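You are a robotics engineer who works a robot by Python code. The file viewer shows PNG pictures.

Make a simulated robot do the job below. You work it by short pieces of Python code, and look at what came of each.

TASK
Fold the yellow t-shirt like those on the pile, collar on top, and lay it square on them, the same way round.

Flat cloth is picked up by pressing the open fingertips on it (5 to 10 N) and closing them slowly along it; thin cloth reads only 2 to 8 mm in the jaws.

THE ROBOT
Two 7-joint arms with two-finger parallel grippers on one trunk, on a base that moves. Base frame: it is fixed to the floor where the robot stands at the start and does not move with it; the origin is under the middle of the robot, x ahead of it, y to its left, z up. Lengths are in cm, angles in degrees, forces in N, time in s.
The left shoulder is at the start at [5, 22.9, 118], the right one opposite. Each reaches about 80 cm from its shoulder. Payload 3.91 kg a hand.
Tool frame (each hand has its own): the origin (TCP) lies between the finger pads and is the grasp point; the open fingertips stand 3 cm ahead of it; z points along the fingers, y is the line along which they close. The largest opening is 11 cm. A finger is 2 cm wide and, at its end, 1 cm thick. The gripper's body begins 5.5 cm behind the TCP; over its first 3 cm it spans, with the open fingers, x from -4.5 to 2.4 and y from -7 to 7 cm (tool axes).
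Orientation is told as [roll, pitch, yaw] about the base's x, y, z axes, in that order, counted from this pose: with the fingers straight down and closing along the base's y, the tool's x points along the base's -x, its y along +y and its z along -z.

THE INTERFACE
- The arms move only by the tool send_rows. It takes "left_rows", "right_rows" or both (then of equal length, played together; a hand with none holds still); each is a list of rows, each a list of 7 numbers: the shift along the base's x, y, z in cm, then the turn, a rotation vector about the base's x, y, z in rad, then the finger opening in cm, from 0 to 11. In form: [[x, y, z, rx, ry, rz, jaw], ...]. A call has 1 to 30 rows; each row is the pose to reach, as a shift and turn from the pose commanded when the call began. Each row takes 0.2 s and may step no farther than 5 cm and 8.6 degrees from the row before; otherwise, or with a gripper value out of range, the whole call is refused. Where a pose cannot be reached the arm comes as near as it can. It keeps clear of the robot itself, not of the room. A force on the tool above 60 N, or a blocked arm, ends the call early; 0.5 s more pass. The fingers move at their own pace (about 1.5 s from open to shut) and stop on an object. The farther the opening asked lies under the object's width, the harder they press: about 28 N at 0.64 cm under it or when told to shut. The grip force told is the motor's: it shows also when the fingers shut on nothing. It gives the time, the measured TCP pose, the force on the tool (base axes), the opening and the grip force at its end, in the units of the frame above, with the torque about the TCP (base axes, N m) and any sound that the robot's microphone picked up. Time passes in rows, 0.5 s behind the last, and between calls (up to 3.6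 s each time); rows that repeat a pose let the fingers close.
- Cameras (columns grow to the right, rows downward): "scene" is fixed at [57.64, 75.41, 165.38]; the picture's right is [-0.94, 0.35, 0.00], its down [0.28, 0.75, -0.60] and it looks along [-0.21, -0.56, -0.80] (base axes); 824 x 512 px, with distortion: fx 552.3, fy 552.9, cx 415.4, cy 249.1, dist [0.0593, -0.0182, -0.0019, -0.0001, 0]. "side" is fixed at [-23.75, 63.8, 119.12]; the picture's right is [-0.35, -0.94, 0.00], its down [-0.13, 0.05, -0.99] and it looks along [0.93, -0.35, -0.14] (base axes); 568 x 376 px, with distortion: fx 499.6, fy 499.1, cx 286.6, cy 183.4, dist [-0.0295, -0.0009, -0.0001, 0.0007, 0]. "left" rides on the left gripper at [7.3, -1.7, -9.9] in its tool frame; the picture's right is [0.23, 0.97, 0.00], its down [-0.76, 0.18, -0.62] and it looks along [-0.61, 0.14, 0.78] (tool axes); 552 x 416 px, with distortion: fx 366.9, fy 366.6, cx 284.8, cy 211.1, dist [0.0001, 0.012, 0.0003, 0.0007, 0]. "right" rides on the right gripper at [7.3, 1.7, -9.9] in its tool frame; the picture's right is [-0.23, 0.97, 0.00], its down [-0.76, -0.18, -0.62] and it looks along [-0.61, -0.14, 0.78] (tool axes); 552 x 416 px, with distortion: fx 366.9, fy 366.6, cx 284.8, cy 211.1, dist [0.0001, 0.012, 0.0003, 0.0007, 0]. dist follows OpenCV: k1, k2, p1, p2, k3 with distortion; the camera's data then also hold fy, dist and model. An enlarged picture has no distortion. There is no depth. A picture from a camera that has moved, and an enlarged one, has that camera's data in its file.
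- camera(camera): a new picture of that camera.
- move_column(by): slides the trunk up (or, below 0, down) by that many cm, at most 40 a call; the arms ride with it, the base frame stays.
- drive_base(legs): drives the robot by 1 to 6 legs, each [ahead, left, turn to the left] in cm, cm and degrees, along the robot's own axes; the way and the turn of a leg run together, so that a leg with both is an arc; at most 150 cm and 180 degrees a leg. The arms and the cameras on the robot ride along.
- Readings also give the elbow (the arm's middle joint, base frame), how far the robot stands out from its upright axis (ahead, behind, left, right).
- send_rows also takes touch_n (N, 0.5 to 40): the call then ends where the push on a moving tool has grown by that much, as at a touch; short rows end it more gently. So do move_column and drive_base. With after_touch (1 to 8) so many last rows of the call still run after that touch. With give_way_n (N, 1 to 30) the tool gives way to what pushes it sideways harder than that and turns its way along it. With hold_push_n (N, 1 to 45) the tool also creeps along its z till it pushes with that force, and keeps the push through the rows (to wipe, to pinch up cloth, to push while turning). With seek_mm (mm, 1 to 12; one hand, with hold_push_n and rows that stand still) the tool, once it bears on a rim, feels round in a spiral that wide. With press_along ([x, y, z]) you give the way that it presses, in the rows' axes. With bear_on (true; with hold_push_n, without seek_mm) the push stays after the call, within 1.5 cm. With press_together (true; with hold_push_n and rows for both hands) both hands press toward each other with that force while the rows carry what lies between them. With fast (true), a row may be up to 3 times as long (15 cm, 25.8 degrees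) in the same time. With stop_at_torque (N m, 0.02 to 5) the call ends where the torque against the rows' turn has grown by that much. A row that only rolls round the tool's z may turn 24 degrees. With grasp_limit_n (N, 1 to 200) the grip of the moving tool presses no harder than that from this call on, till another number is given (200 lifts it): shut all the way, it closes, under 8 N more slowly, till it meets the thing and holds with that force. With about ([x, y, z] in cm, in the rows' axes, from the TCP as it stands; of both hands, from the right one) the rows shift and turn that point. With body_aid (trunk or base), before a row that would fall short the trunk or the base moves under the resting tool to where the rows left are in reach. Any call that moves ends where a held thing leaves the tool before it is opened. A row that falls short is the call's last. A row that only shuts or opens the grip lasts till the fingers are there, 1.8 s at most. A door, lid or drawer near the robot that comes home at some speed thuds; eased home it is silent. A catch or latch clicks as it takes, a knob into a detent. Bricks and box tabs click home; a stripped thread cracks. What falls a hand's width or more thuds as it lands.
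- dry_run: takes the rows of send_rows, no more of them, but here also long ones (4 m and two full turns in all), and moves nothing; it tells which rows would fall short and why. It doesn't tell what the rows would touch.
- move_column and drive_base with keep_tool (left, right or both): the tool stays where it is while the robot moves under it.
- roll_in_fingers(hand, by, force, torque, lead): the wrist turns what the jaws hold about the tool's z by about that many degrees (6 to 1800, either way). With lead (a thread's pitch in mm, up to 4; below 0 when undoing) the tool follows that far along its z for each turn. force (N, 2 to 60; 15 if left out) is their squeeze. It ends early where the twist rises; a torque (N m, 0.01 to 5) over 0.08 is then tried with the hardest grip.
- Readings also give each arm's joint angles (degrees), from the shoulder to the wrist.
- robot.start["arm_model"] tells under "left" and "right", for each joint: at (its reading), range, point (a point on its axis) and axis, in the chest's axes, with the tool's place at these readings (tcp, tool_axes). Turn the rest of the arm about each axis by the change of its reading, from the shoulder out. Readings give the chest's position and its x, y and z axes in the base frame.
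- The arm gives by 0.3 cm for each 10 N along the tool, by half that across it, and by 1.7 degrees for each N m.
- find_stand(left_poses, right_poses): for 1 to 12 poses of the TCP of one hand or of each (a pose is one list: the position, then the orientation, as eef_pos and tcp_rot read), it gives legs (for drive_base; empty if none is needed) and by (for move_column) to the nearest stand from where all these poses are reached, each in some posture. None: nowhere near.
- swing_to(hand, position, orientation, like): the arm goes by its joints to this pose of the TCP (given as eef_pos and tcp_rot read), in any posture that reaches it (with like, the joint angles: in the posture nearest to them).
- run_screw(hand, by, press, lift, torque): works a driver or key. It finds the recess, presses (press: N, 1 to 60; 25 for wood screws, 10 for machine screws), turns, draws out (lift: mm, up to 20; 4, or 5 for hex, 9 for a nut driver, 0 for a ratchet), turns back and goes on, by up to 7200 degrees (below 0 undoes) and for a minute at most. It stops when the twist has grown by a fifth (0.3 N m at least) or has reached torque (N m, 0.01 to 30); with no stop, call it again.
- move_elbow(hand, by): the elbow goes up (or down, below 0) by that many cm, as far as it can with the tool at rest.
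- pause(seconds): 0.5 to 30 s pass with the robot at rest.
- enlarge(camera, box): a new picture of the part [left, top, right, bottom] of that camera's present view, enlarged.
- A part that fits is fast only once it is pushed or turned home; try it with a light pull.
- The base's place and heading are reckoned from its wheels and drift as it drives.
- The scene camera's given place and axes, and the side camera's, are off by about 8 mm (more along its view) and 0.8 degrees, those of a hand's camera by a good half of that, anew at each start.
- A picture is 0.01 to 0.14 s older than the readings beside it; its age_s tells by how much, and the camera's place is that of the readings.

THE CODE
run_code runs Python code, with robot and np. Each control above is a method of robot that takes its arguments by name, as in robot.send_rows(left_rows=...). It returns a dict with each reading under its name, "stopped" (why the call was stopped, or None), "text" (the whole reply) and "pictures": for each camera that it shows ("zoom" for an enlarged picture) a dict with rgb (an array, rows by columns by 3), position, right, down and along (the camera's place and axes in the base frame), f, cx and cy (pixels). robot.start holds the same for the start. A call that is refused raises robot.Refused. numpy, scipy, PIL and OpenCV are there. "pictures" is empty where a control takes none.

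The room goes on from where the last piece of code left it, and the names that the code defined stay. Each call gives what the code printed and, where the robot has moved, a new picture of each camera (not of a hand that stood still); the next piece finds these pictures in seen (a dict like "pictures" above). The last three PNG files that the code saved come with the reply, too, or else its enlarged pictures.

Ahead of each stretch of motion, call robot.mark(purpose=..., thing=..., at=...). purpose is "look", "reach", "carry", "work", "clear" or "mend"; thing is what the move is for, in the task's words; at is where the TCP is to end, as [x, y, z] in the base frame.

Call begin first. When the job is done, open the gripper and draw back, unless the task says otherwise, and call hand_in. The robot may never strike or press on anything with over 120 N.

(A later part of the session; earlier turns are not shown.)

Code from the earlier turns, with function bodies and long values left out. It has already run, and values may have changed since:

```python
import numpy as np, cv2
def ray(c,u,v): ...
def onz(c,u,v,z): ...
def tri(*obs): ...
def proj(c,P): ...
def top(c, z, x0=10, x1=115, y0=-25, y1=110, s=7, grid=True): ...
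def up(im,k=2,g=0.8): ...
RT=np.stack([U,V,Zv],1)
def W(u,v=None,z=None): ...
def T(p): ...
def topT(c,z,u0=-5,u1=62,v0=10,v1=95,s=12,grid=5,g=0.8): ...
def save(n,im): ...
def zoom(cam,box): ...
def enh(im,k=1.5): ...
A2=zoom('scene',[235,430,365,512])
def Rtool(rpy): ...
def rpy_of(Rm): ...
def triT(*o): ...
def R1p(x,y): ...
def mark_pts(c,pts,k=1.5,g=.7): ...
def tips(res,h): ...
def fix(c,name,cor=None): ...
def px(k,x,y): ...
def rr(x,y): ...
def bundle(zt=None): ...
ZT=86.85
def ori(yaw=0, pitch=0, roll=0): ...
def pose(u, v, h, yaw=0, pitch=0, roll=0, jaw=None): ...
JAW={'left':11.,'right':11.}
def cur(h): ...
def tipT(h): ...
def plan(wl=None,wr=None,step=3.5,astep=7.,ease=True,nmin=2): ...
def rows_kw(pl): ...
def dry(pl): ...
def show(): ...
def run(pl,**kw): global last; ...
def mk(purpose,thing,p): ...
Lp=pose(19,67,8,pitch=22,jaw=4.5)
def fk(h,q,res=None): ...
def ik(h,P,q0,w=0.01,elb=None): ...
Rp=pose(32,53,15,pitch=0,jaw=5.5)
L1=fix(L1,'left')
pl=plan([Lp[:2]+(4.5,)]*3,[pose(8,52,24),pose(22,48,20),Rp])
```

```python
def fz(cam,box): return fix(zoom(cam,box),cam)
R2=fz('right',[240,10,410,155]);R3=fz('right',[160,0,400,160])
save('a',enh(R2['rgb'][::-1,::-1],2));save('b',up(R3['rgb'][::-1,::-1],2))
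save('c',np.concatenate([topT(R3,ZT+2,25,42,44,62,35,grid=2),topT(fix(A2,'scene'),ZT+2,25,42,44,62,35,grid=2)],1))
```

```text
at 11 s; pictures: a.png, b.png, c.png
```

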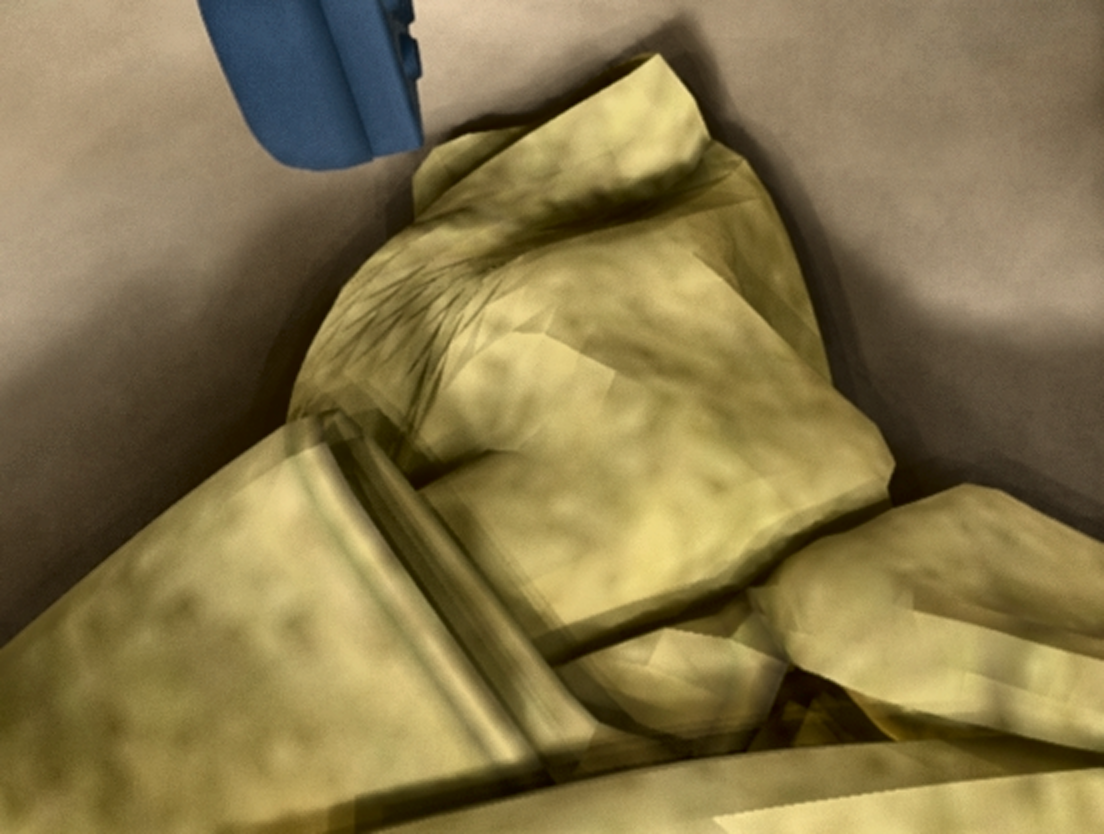

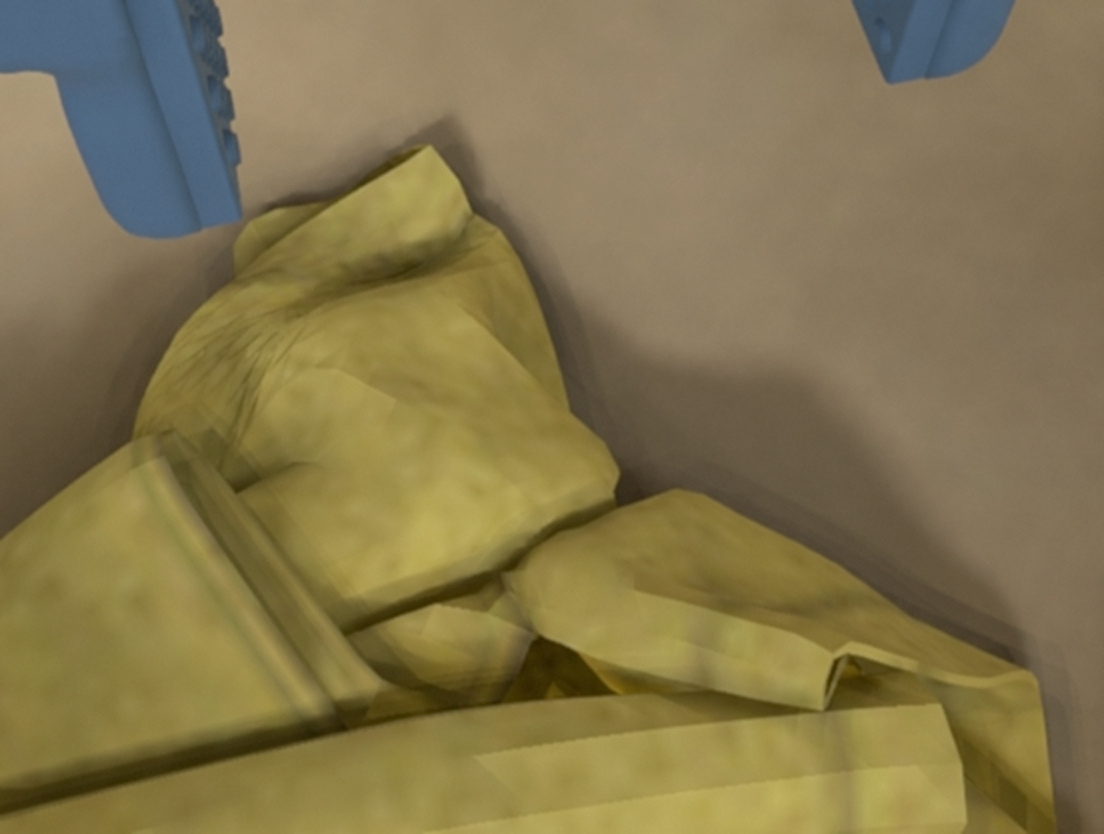

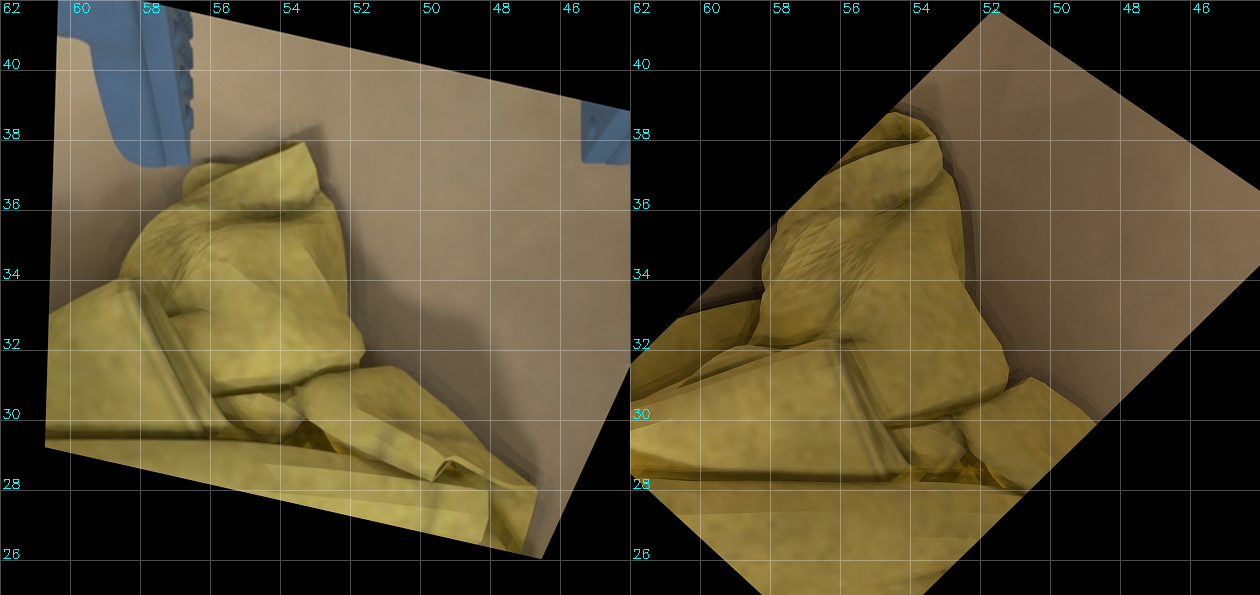

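```python
Lg=pose(22.3,67.4,1.6,pitch=20,jaw=4.2);Rg=pose(34.8,53.4,1.5,jaw=4.5)
mk('reach','yellow t-shirt sleeve and shoulder',Lg)
pl=plan([pose(20.3,67.4,5,pitch=21,jaw=4.2),Lg],[pose(34.8,53.4,7,jaw=4.5),Rg],step=2.5);run(pl);show()
def down(hs,d=2.5,n=5,f=5):
    pl={h:np.array([[0,0,-d*(i+1)/n,0,0,0,JAW[h]] for i in range(n)]) for h in hs}
    run(pl,touch_n=f);show()
down(['right']);down(['left'])
```

```text
["left joints allow a turn about the tool's z of: [80.0, -310.0]", "right joints allow a turn about the tool's z of: [310.0, -30.0]"]
left tip [22.21 67.35  1.59] open 4.23 F [0.4 0.9 0.5] grip 0.0 q [77.6, 30.0, -92.7, 109.7, -123.1, 82.1, -97.4] elbow [  8.  97. 112.]
right tip [34.67 53.51  1.69] open 4.53 F [0.  0.5 1. ] grip 0.1 q [85.1, 8.0, -97.0, 50.7, -89.1, 80.9, -136.5] elbow [ 12.  35. 115.]
stopped None t 13.1 chest [-24.3  59.9 118.1]
["right joints allow a turn about the tool's z of: [310.0, -30.0]", "stopped in row 4 (right hand): the force on the tool changed by as much as was asked; the commanded pose now lies on the row's line, as far along as the tool got"]
left tip [22.19 67.35  1.62] open 4.23 F [ 0.1  0.3 -0.1] grip 0.1 q [77.6, 30.0, -92.7, 109.7, -123.1, 82.1, -97.3] elbow [  8.  97. 112.]
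right tip [34.77 53.55  0.92] open 4.53 F [ 0.9 -0.1  3. ] grip 0.0 q [84.3, 7.7, -97.1, 50.1, -89.4, 80.1, -136.8] elbow [ 12.  35. 115.]
stopped stopped in row 4 (right hand): the force on the tool changed by as much as was asked; the commanded pose now lies on the row's line, as far along as the tool got t 14.4 chest [-24.3  59.9 118.1]
["left joints allow a turn about the tool's z of: [80.0, -300.0]", "stopped in row 4 (left hand): the force on the tool changed by as much as was asked; the commanded pose now lies on the row's line, as far along as the tool got"]
left tip [22.3  67.32  1.12] open 4.22 F [0.6 0.4 2.9] grip 0.0 q [77.0, 29.9, -93.1, 109.5, -123.9, 81.4, -97.1] elbow [  8.  97. 112.]
right tip [34.76 53.54  1.03] open 4.53 F [-0.2  0.6  1.4] grip 0.0 q [84.4, 7.8, -97.2, 50.3, -89.4, 80.2, -136.6] elbow [ 12.  35. 115.]
stopped stopped in row 4 (left hand): the force on the tool changed by as much as was asked; the commanded pose now lies on the row's line, as far along as the tool got t 15.6 chest [-24.3  59.9 118.1]
at 16 s; pictures: scene, right, left, side
```

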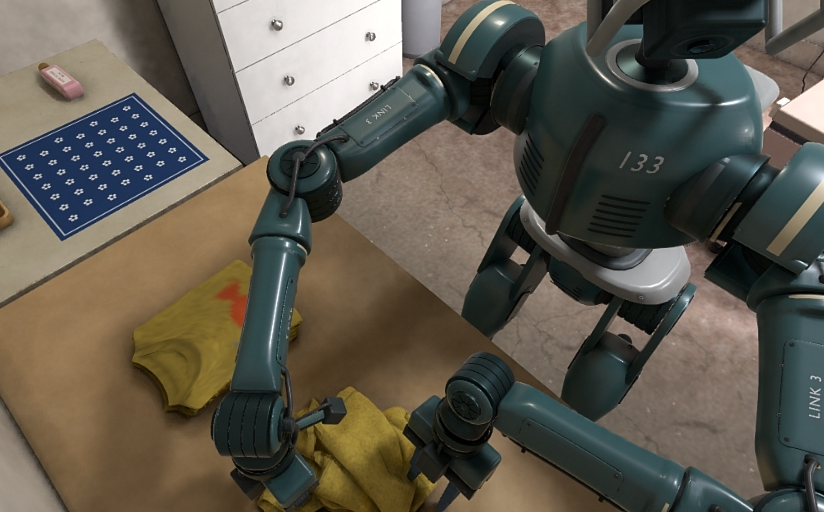

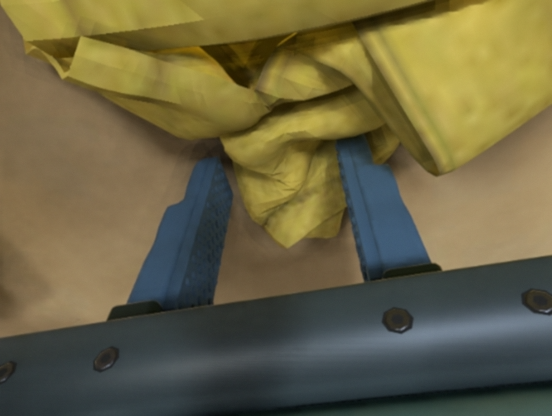

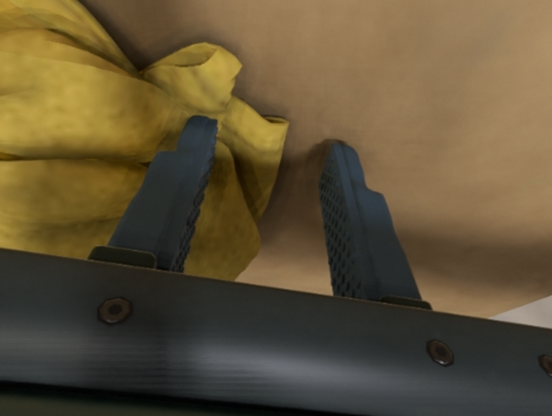

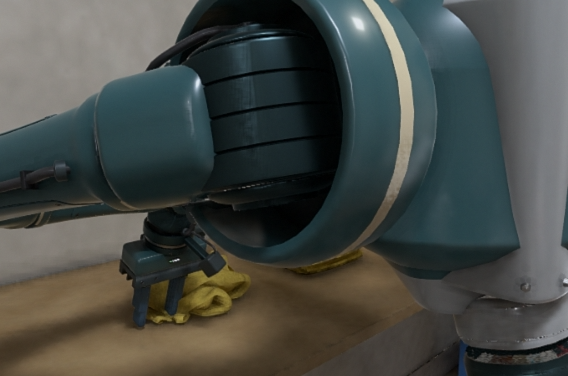

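```python
def pinch(hs,f=7,n=8,shift=None,pre=2):
    pl={}
    for h in hs:
        j0=JAW[h];sh=np.zeros(3) if not shift or h not in shift else RT@np.array(shift[h],float)
        rows=[[0,0,0,0,0,0,j0]]*pre+[[*(sh*(i+1)/n),0,0,0,j0*(1-(i+1)/n)] for i in range(n)]+[[*sh,0,0,0,0]]*2
        pl[h]=np.array(rows,float)
    run(pl,hold_push_n=f);show()
mk('work','yellow t-shirt: pinch sleeve and shoulder',cur('left'))
pinch(['left','right'])
```

```text
["left joints allow a turn about the tool's z of: [80.0, -300.0]", "right joints allow a turn about the tool's z of: [310.0, -30.0]"]
left tip [22.44 67.19  0.81] open 0.23 F [ 0.  -2.1  7.4] grip 27.7 q [76.7, 29.9, -93.1, 109.1, -124.4, 80.7, -97.2] elbow [  8.  97. 112.]
right tip [34.89 53.61  0.77] open 0.74 F [0.9 1.6 7. ] grip 7.2 q [84.0, 7.6, -97.0, 49.7, -89.3, 79.8, -137.1] elbow [ 12.  35. 115.]
stopped None t 24.0 chest [-24.4  59.9 118.1]
at 24 s; pictures: scene, right, left, side
```

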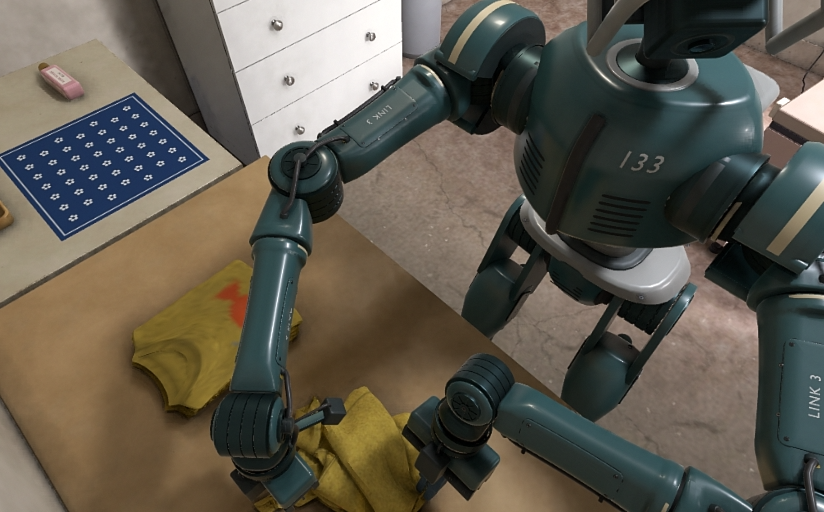

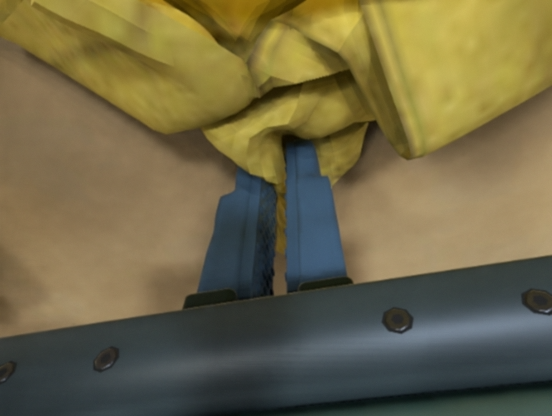

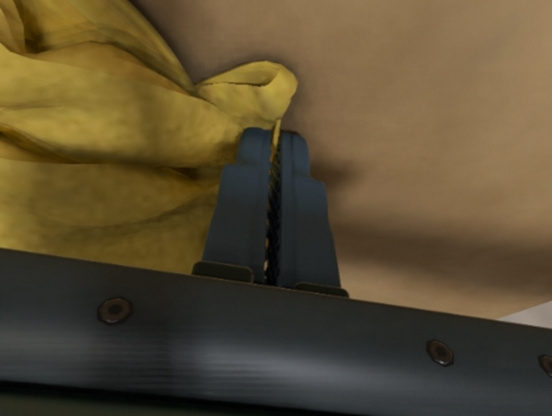

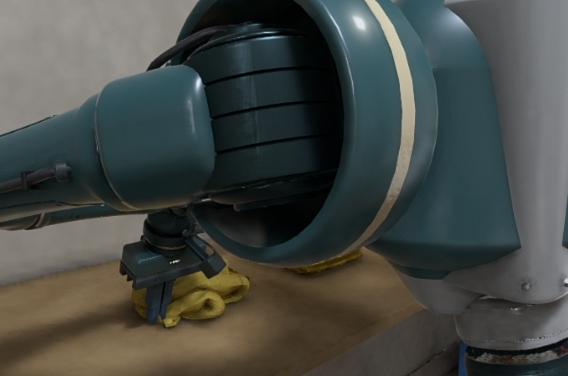

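```python
Lq=pose(18,73,42,pitch=35,jaw=0);Rq=pose(20,52,42,pitch=35,jaw=0)
pl=plan([pose(22.5,68,6,pitch=20),pose(21,71,22,pitch=28),Lq],[pose(34.5,53.4,6),pose(28,52,22,pitch=18),Rq],step=2.5);dry(pl)
mk('work','yellow t-shirt: lift to open it',Lq)
run(pl);show()
```

```text
19 rows: every row is in reach
["left joints allow a turn about the tool's z of: [60.0, -280.0]", "right joints allow a turn about the tool's z of: [280.0, -60.0]"]
left tip [18.   73.22 41.54] open 0.23 F [ 0.3 -0.8  0.3] grip 27.5 q [129.9, 37.5, -78.8, 108.2, -81.6, 103.0, -108.3] elbow [  0. 100. 135.]
right tip [19.76 51.98 41.5 ] open 0.58 F [-0.3  1.7  0.1] grip 3.6 q [128.2, 27.9, -79.2, 101.8, -84.9, 101.9, -104.9] elbow [  3.  24. 136.]
stopped None t 28.4 chest [-24.3  59.9 118. ]
at 28 s; pictures: scene, right, left, side
```

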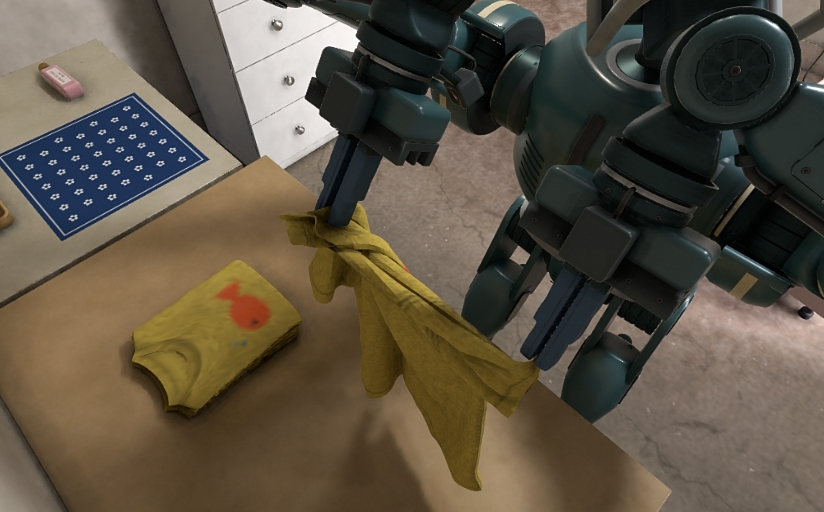

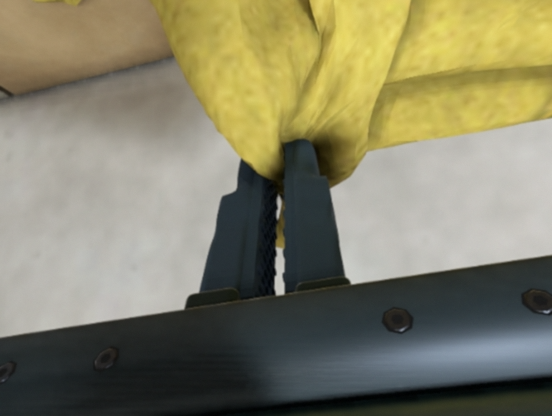

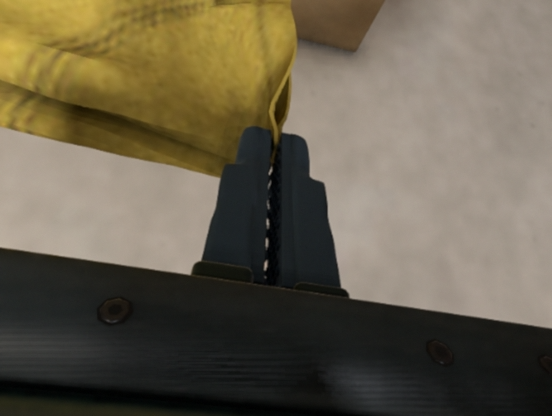

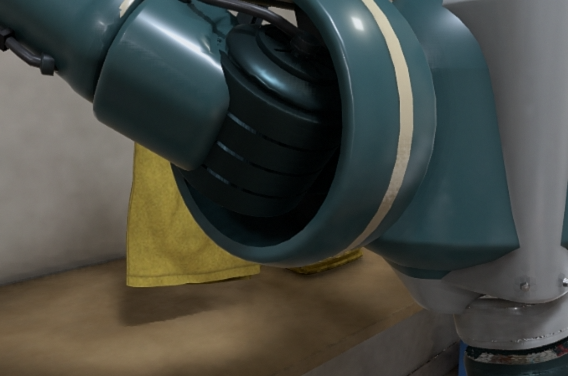

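```python
E1=fz('scene',[265,185,445,330]);E2=fz('scene',[265,190,585,505]);E3=fz('side',[100,130,300,320])
save('a',enh(E1['rgb']));save('b',up(E2['rgb'],1.6,.7));save('c',up(E3['rgb'],1.5))
```

```text
at 31 s; pictures: a.png, b.png, c.png
```

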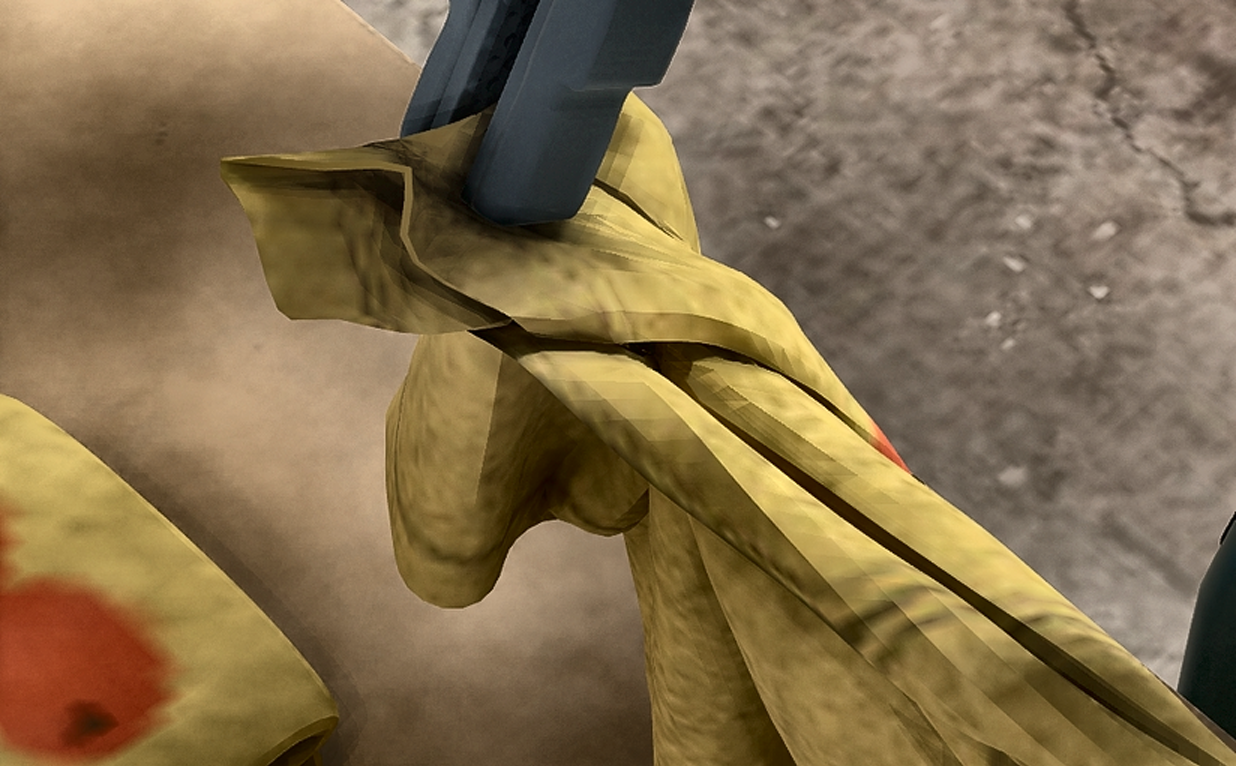

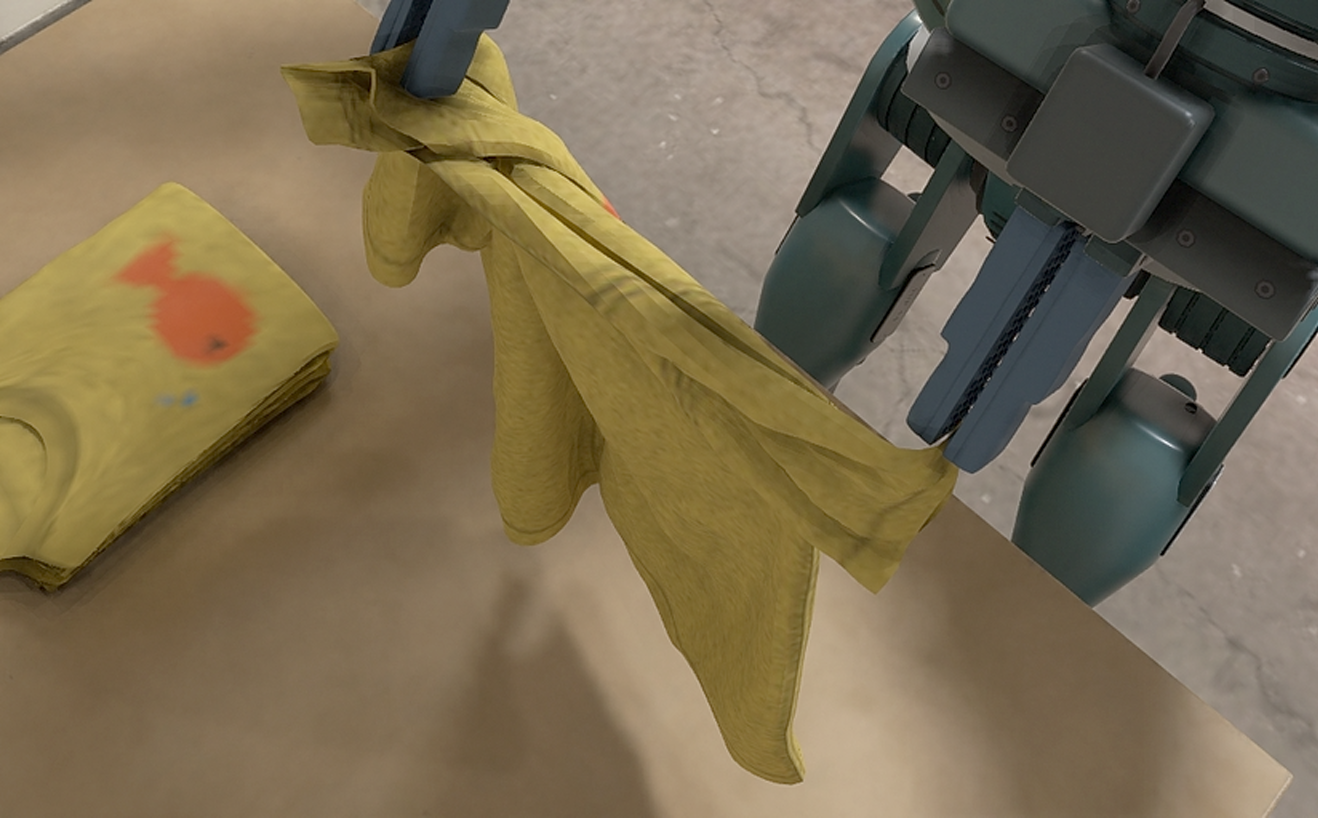

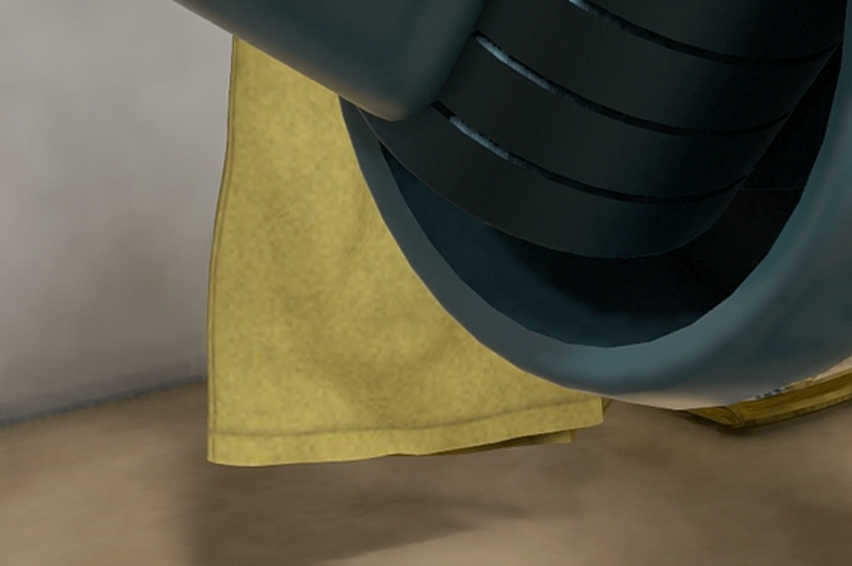

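```python
def both(us,vl,vr,jaw=None,yl=0,yr=0):
    return [pose(u,vl,h,yaw=yl,pitch=p,jaw=jaw) for u,h,p in us],[pose(u,vr,h,yaw=yr,pitch=p,jaw=jaw) for u,h,p in us]
wl,wr=both([(34,41,42),(45,37,45),(39,27,38),(26,14,22),(15,4.5,8),(11,2.2,3)],77.5,56)
pl=plan(wl,wr,step=2.5);dry(pl)
```

```text
32 rows: every row is in reach
at 31 s; pictures: scene, side
```

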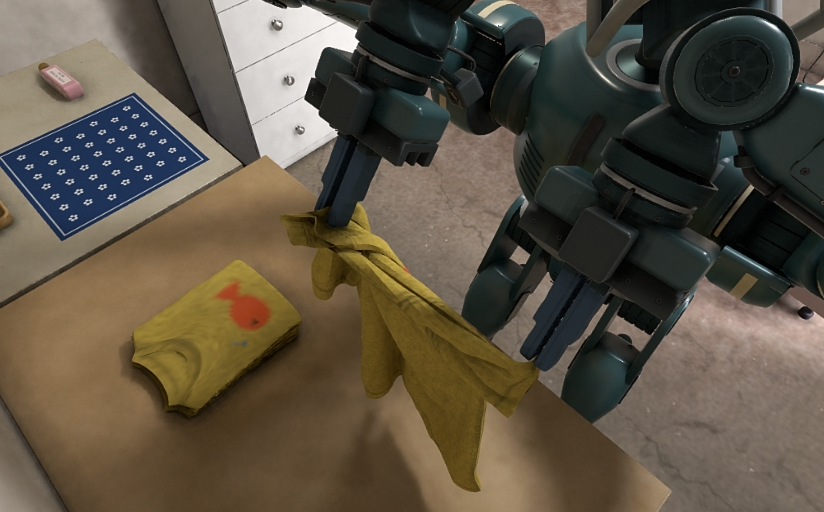

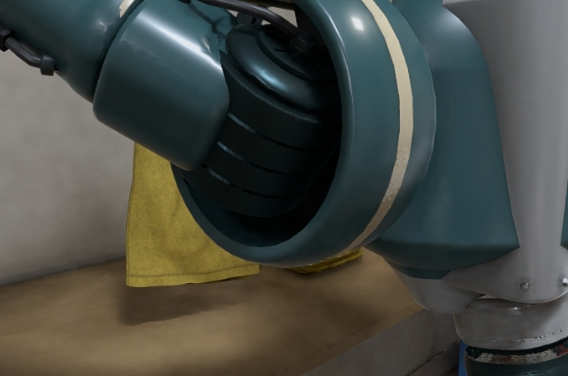

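```python
mk('work','yellow t-shirt: lay it face down',wl[-1])
pl=plan(wl,wr,step=2.8);run(pl);show()
E1=fz('scene',[240,300,600,512]);E3=fz('side',[0,220,330,376])
save('a',up(E1['rgb'],1.5));save('b',up(E3['rgb'],2))
```

```text
["left joints allow a turn about the tool's z of: [70.0, -280.0]", "right joints allow a turn about the tool's z of: [270.0, -80.0]"]
left tip [10.92 77.68  2.24] open 0.23 F [ 0.7 -1.3  0.1] grip 27.4 q [89.4, 51.2, -103.8, 127.6, -101.8, 78.4, -102.3] elbow [  2. 106. 117.]
right tip [11.25 56.04  2.25] open 0.57 F [ 0.5 -0.  -0.2] grip 4.3 q [87.9, 23.8, -101.1, 116.7, -100.2, 80.3, -85.9] elbow [ 10.  27. 117.]
stopped None t 36.9 chest [-24.3  59.9 117.8]
at 37 s; pictures: scene, right, left, side, a.png, b.png
```

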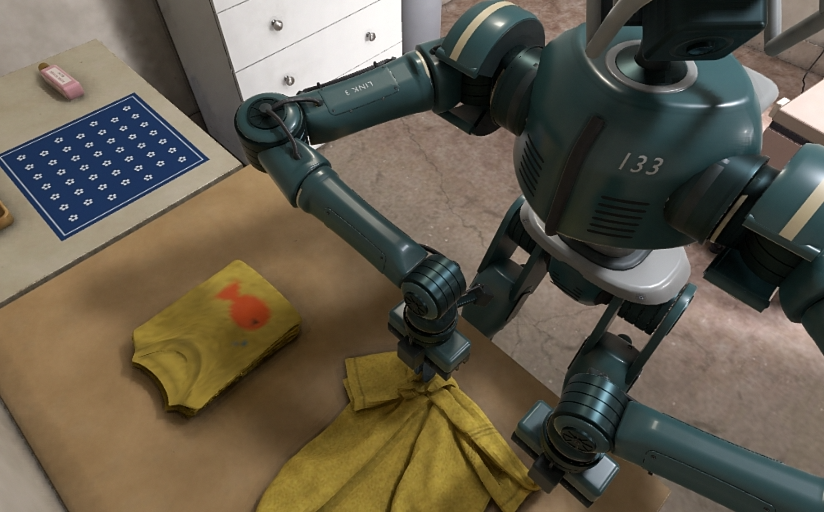

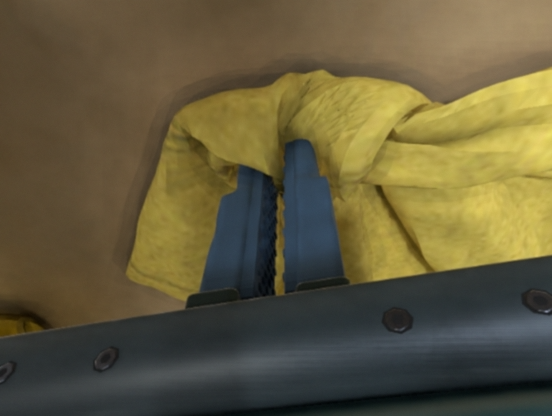

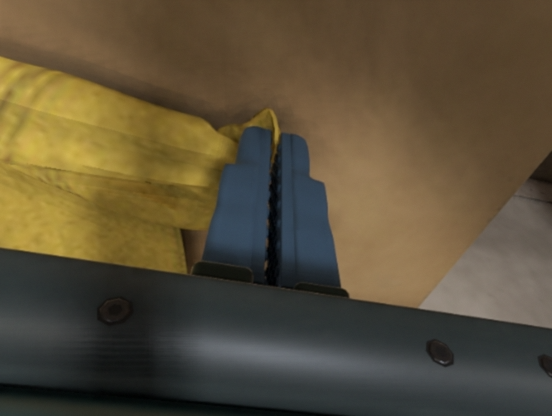

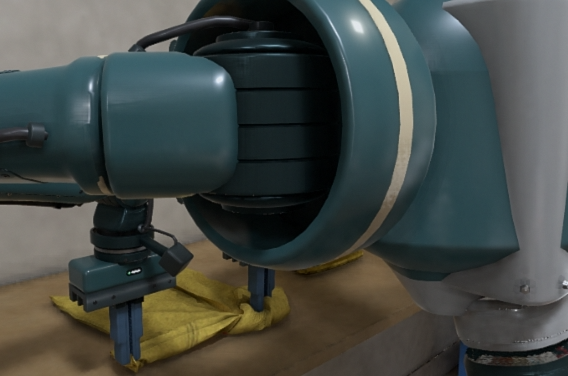

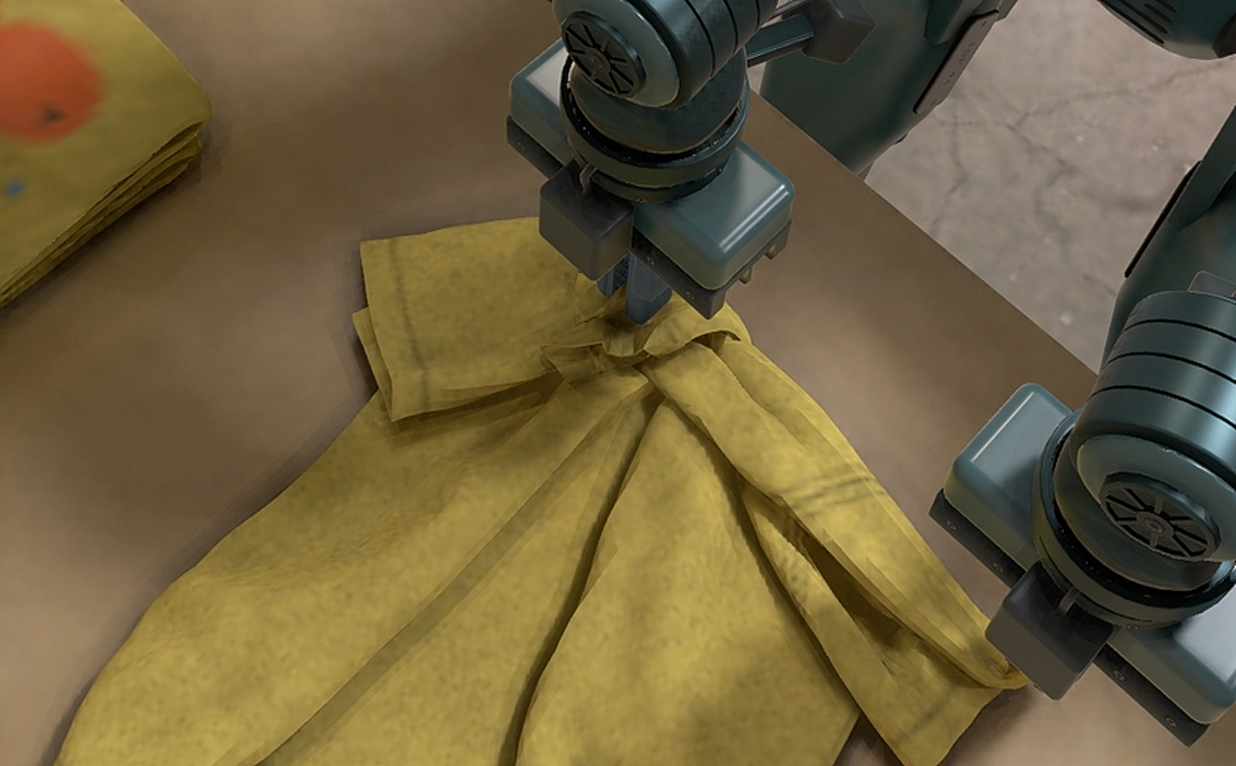

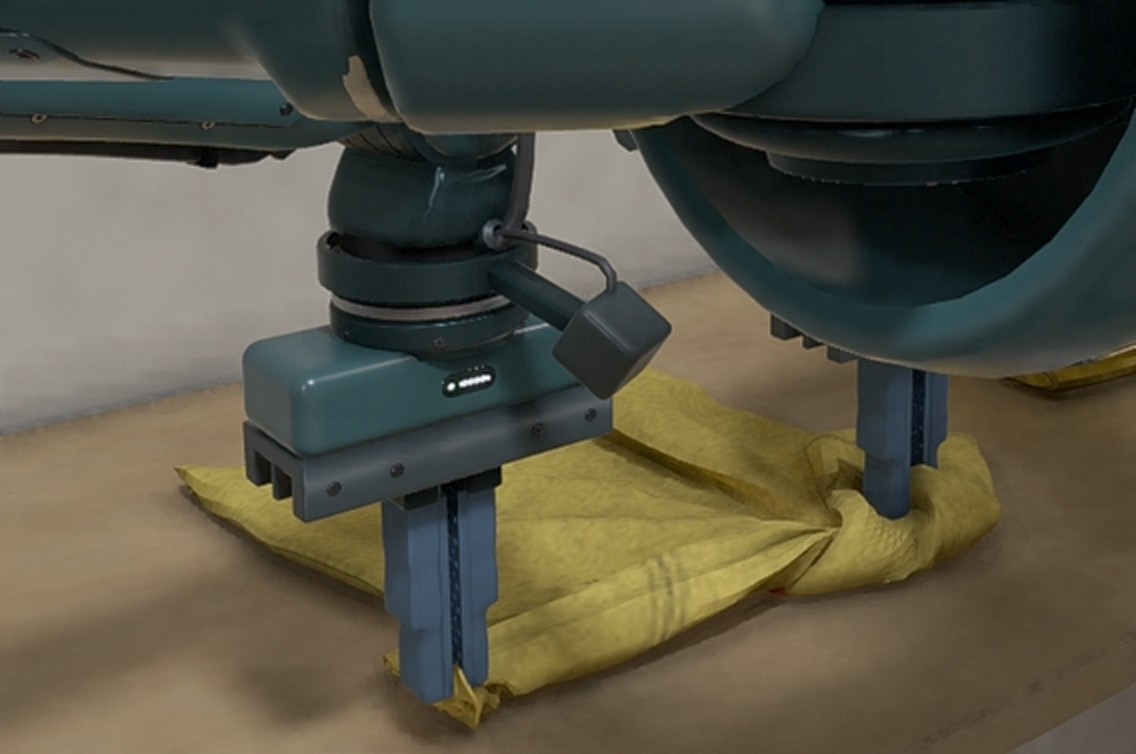

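```python
def opn(hs,j,n=3):
    run({h:np.array([[0,0,0,0,0,0,JAW[h]+(j-JAW[h])*(i+1)/n] for i in range(n)]) for h in hs})
Rp=pose(8,50,18,jaw=5)
mk('clear','yellow t-shirt neck',Rp)
opn(['right'],2.5,2)
pl=plan(None,[pose(11,56,7,pitch=3,jaw=3.5),Rp]);run(pl);show()
E1=fz('scene',[300,320,560,512]);R1=fz('right',[100,0,552,300])
save('a',enh(E1['rgb']));save('b',enh(R1['rgb'][::-1,::-1],2));save('c',topT(fz('scene',[230,290,600,512]),ZT+1.5,0,45,40,85,22))
```

```text
["right joints allow a turn about the tool's z of: [270.0, -80.0]"]
["right joints allow a turn about the tool's z of: [300.0, -80.0]"]
left tip [10.95 77.66  2.27] open 0.23 F [ 0.3 -0.  -0.3] grip 28.5 q [88.4, 51.2, -103.3, 127.5, -102.6, 78.6, -102.3] elbow [  2. 106. 117.]
right tip [ 7.96 49.92 17.95] open 4.98 F [0.2 0.9 0.3] grip 0.2 q [103.4, 37.0, -85.9, 126.2, -74.4, 93.4, -90.2] elbow [  6.  20. 125.]
stopped None t 44.2 chest [-24.2  60.  118.3]
at 44 s; pictures: scene, right, side, a.png, b.png, c.png
```

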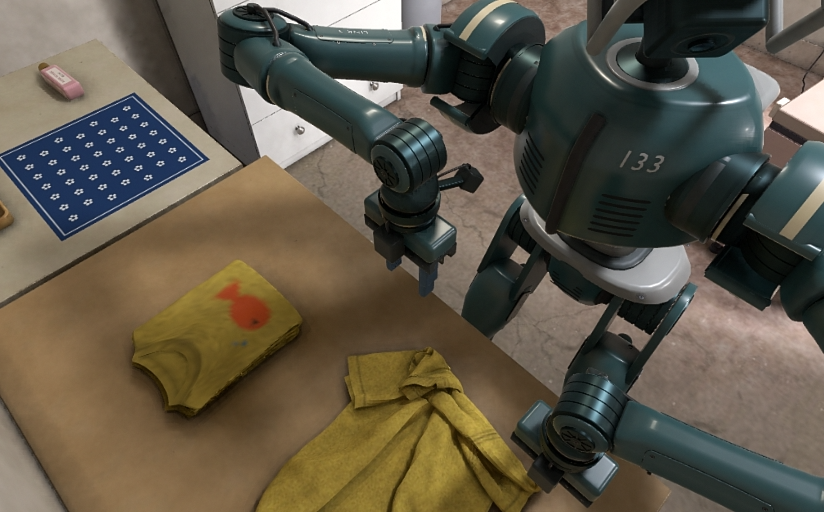

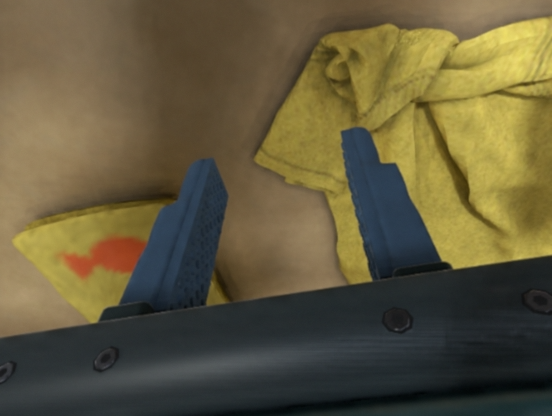

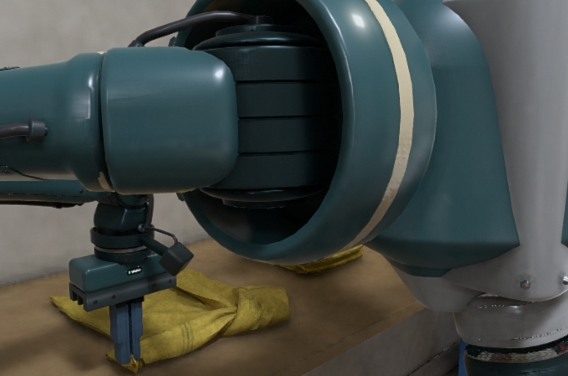

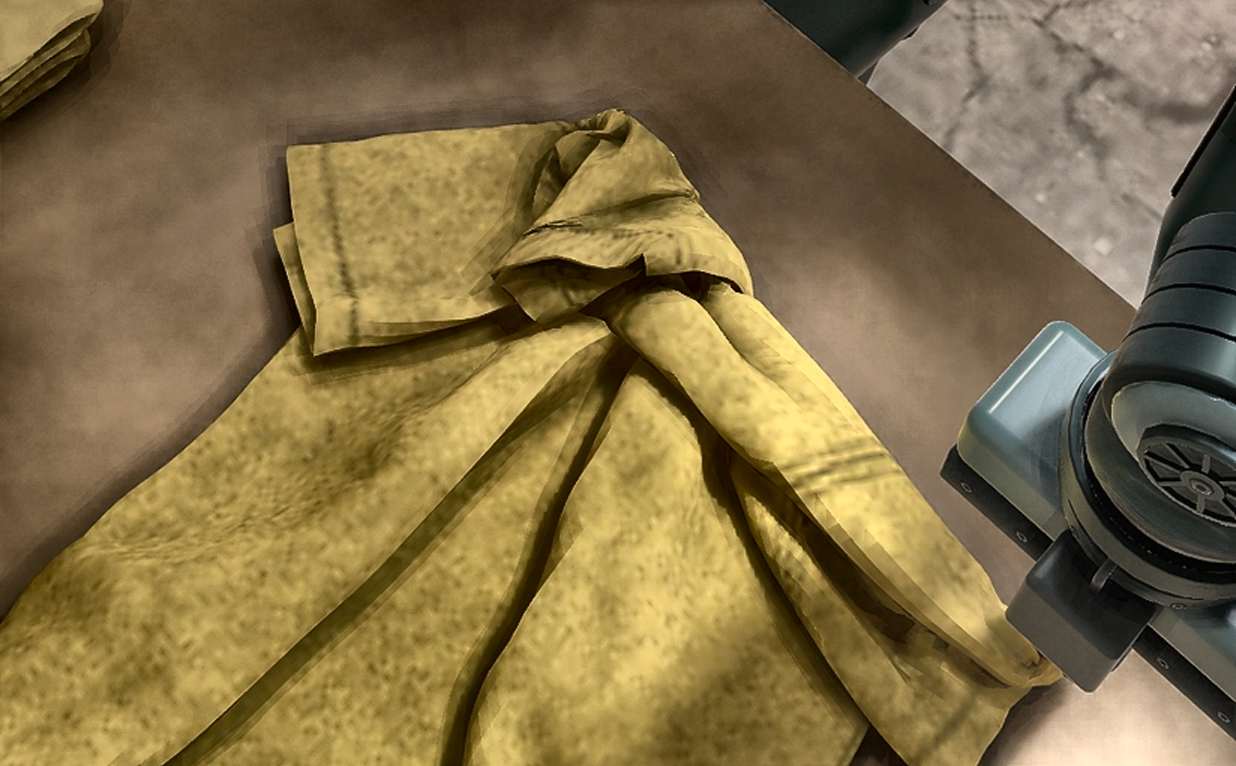

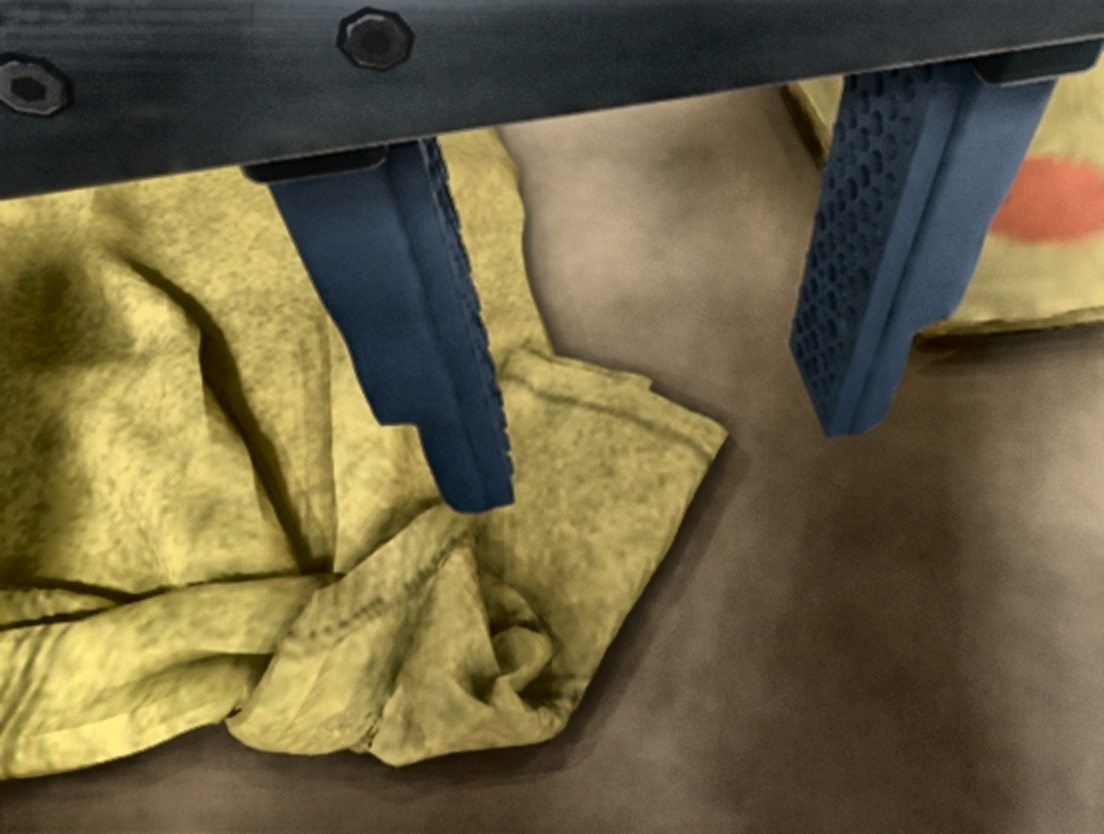

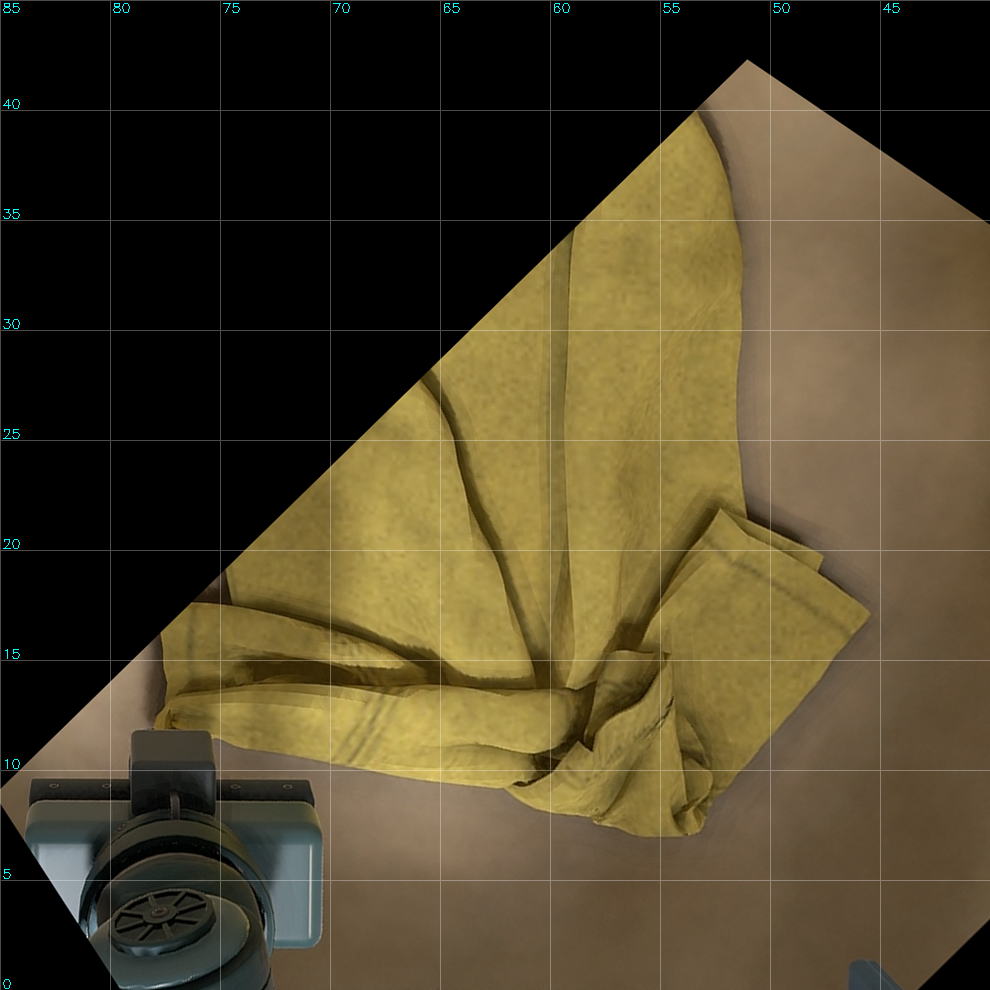

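```python
R1=fz('right',[230,0,490,200]);E1=fz('scene',[325,330,485,430]);E3=fz('side',[190,270,310,350])
for hh,n in ((1.0,'a'),(2.5,'b')):
    save(n,np.concatenate([topT(R1,ZT+hh,4,24,43,63,30,grid=2),topT(E1,ZT+hh,4,24,43,63,30,grid=2)],1))
save('c',enh(E3['rgb'],2))
```

```text
at 44 s; pictures: a.png, b.png, c.png
```

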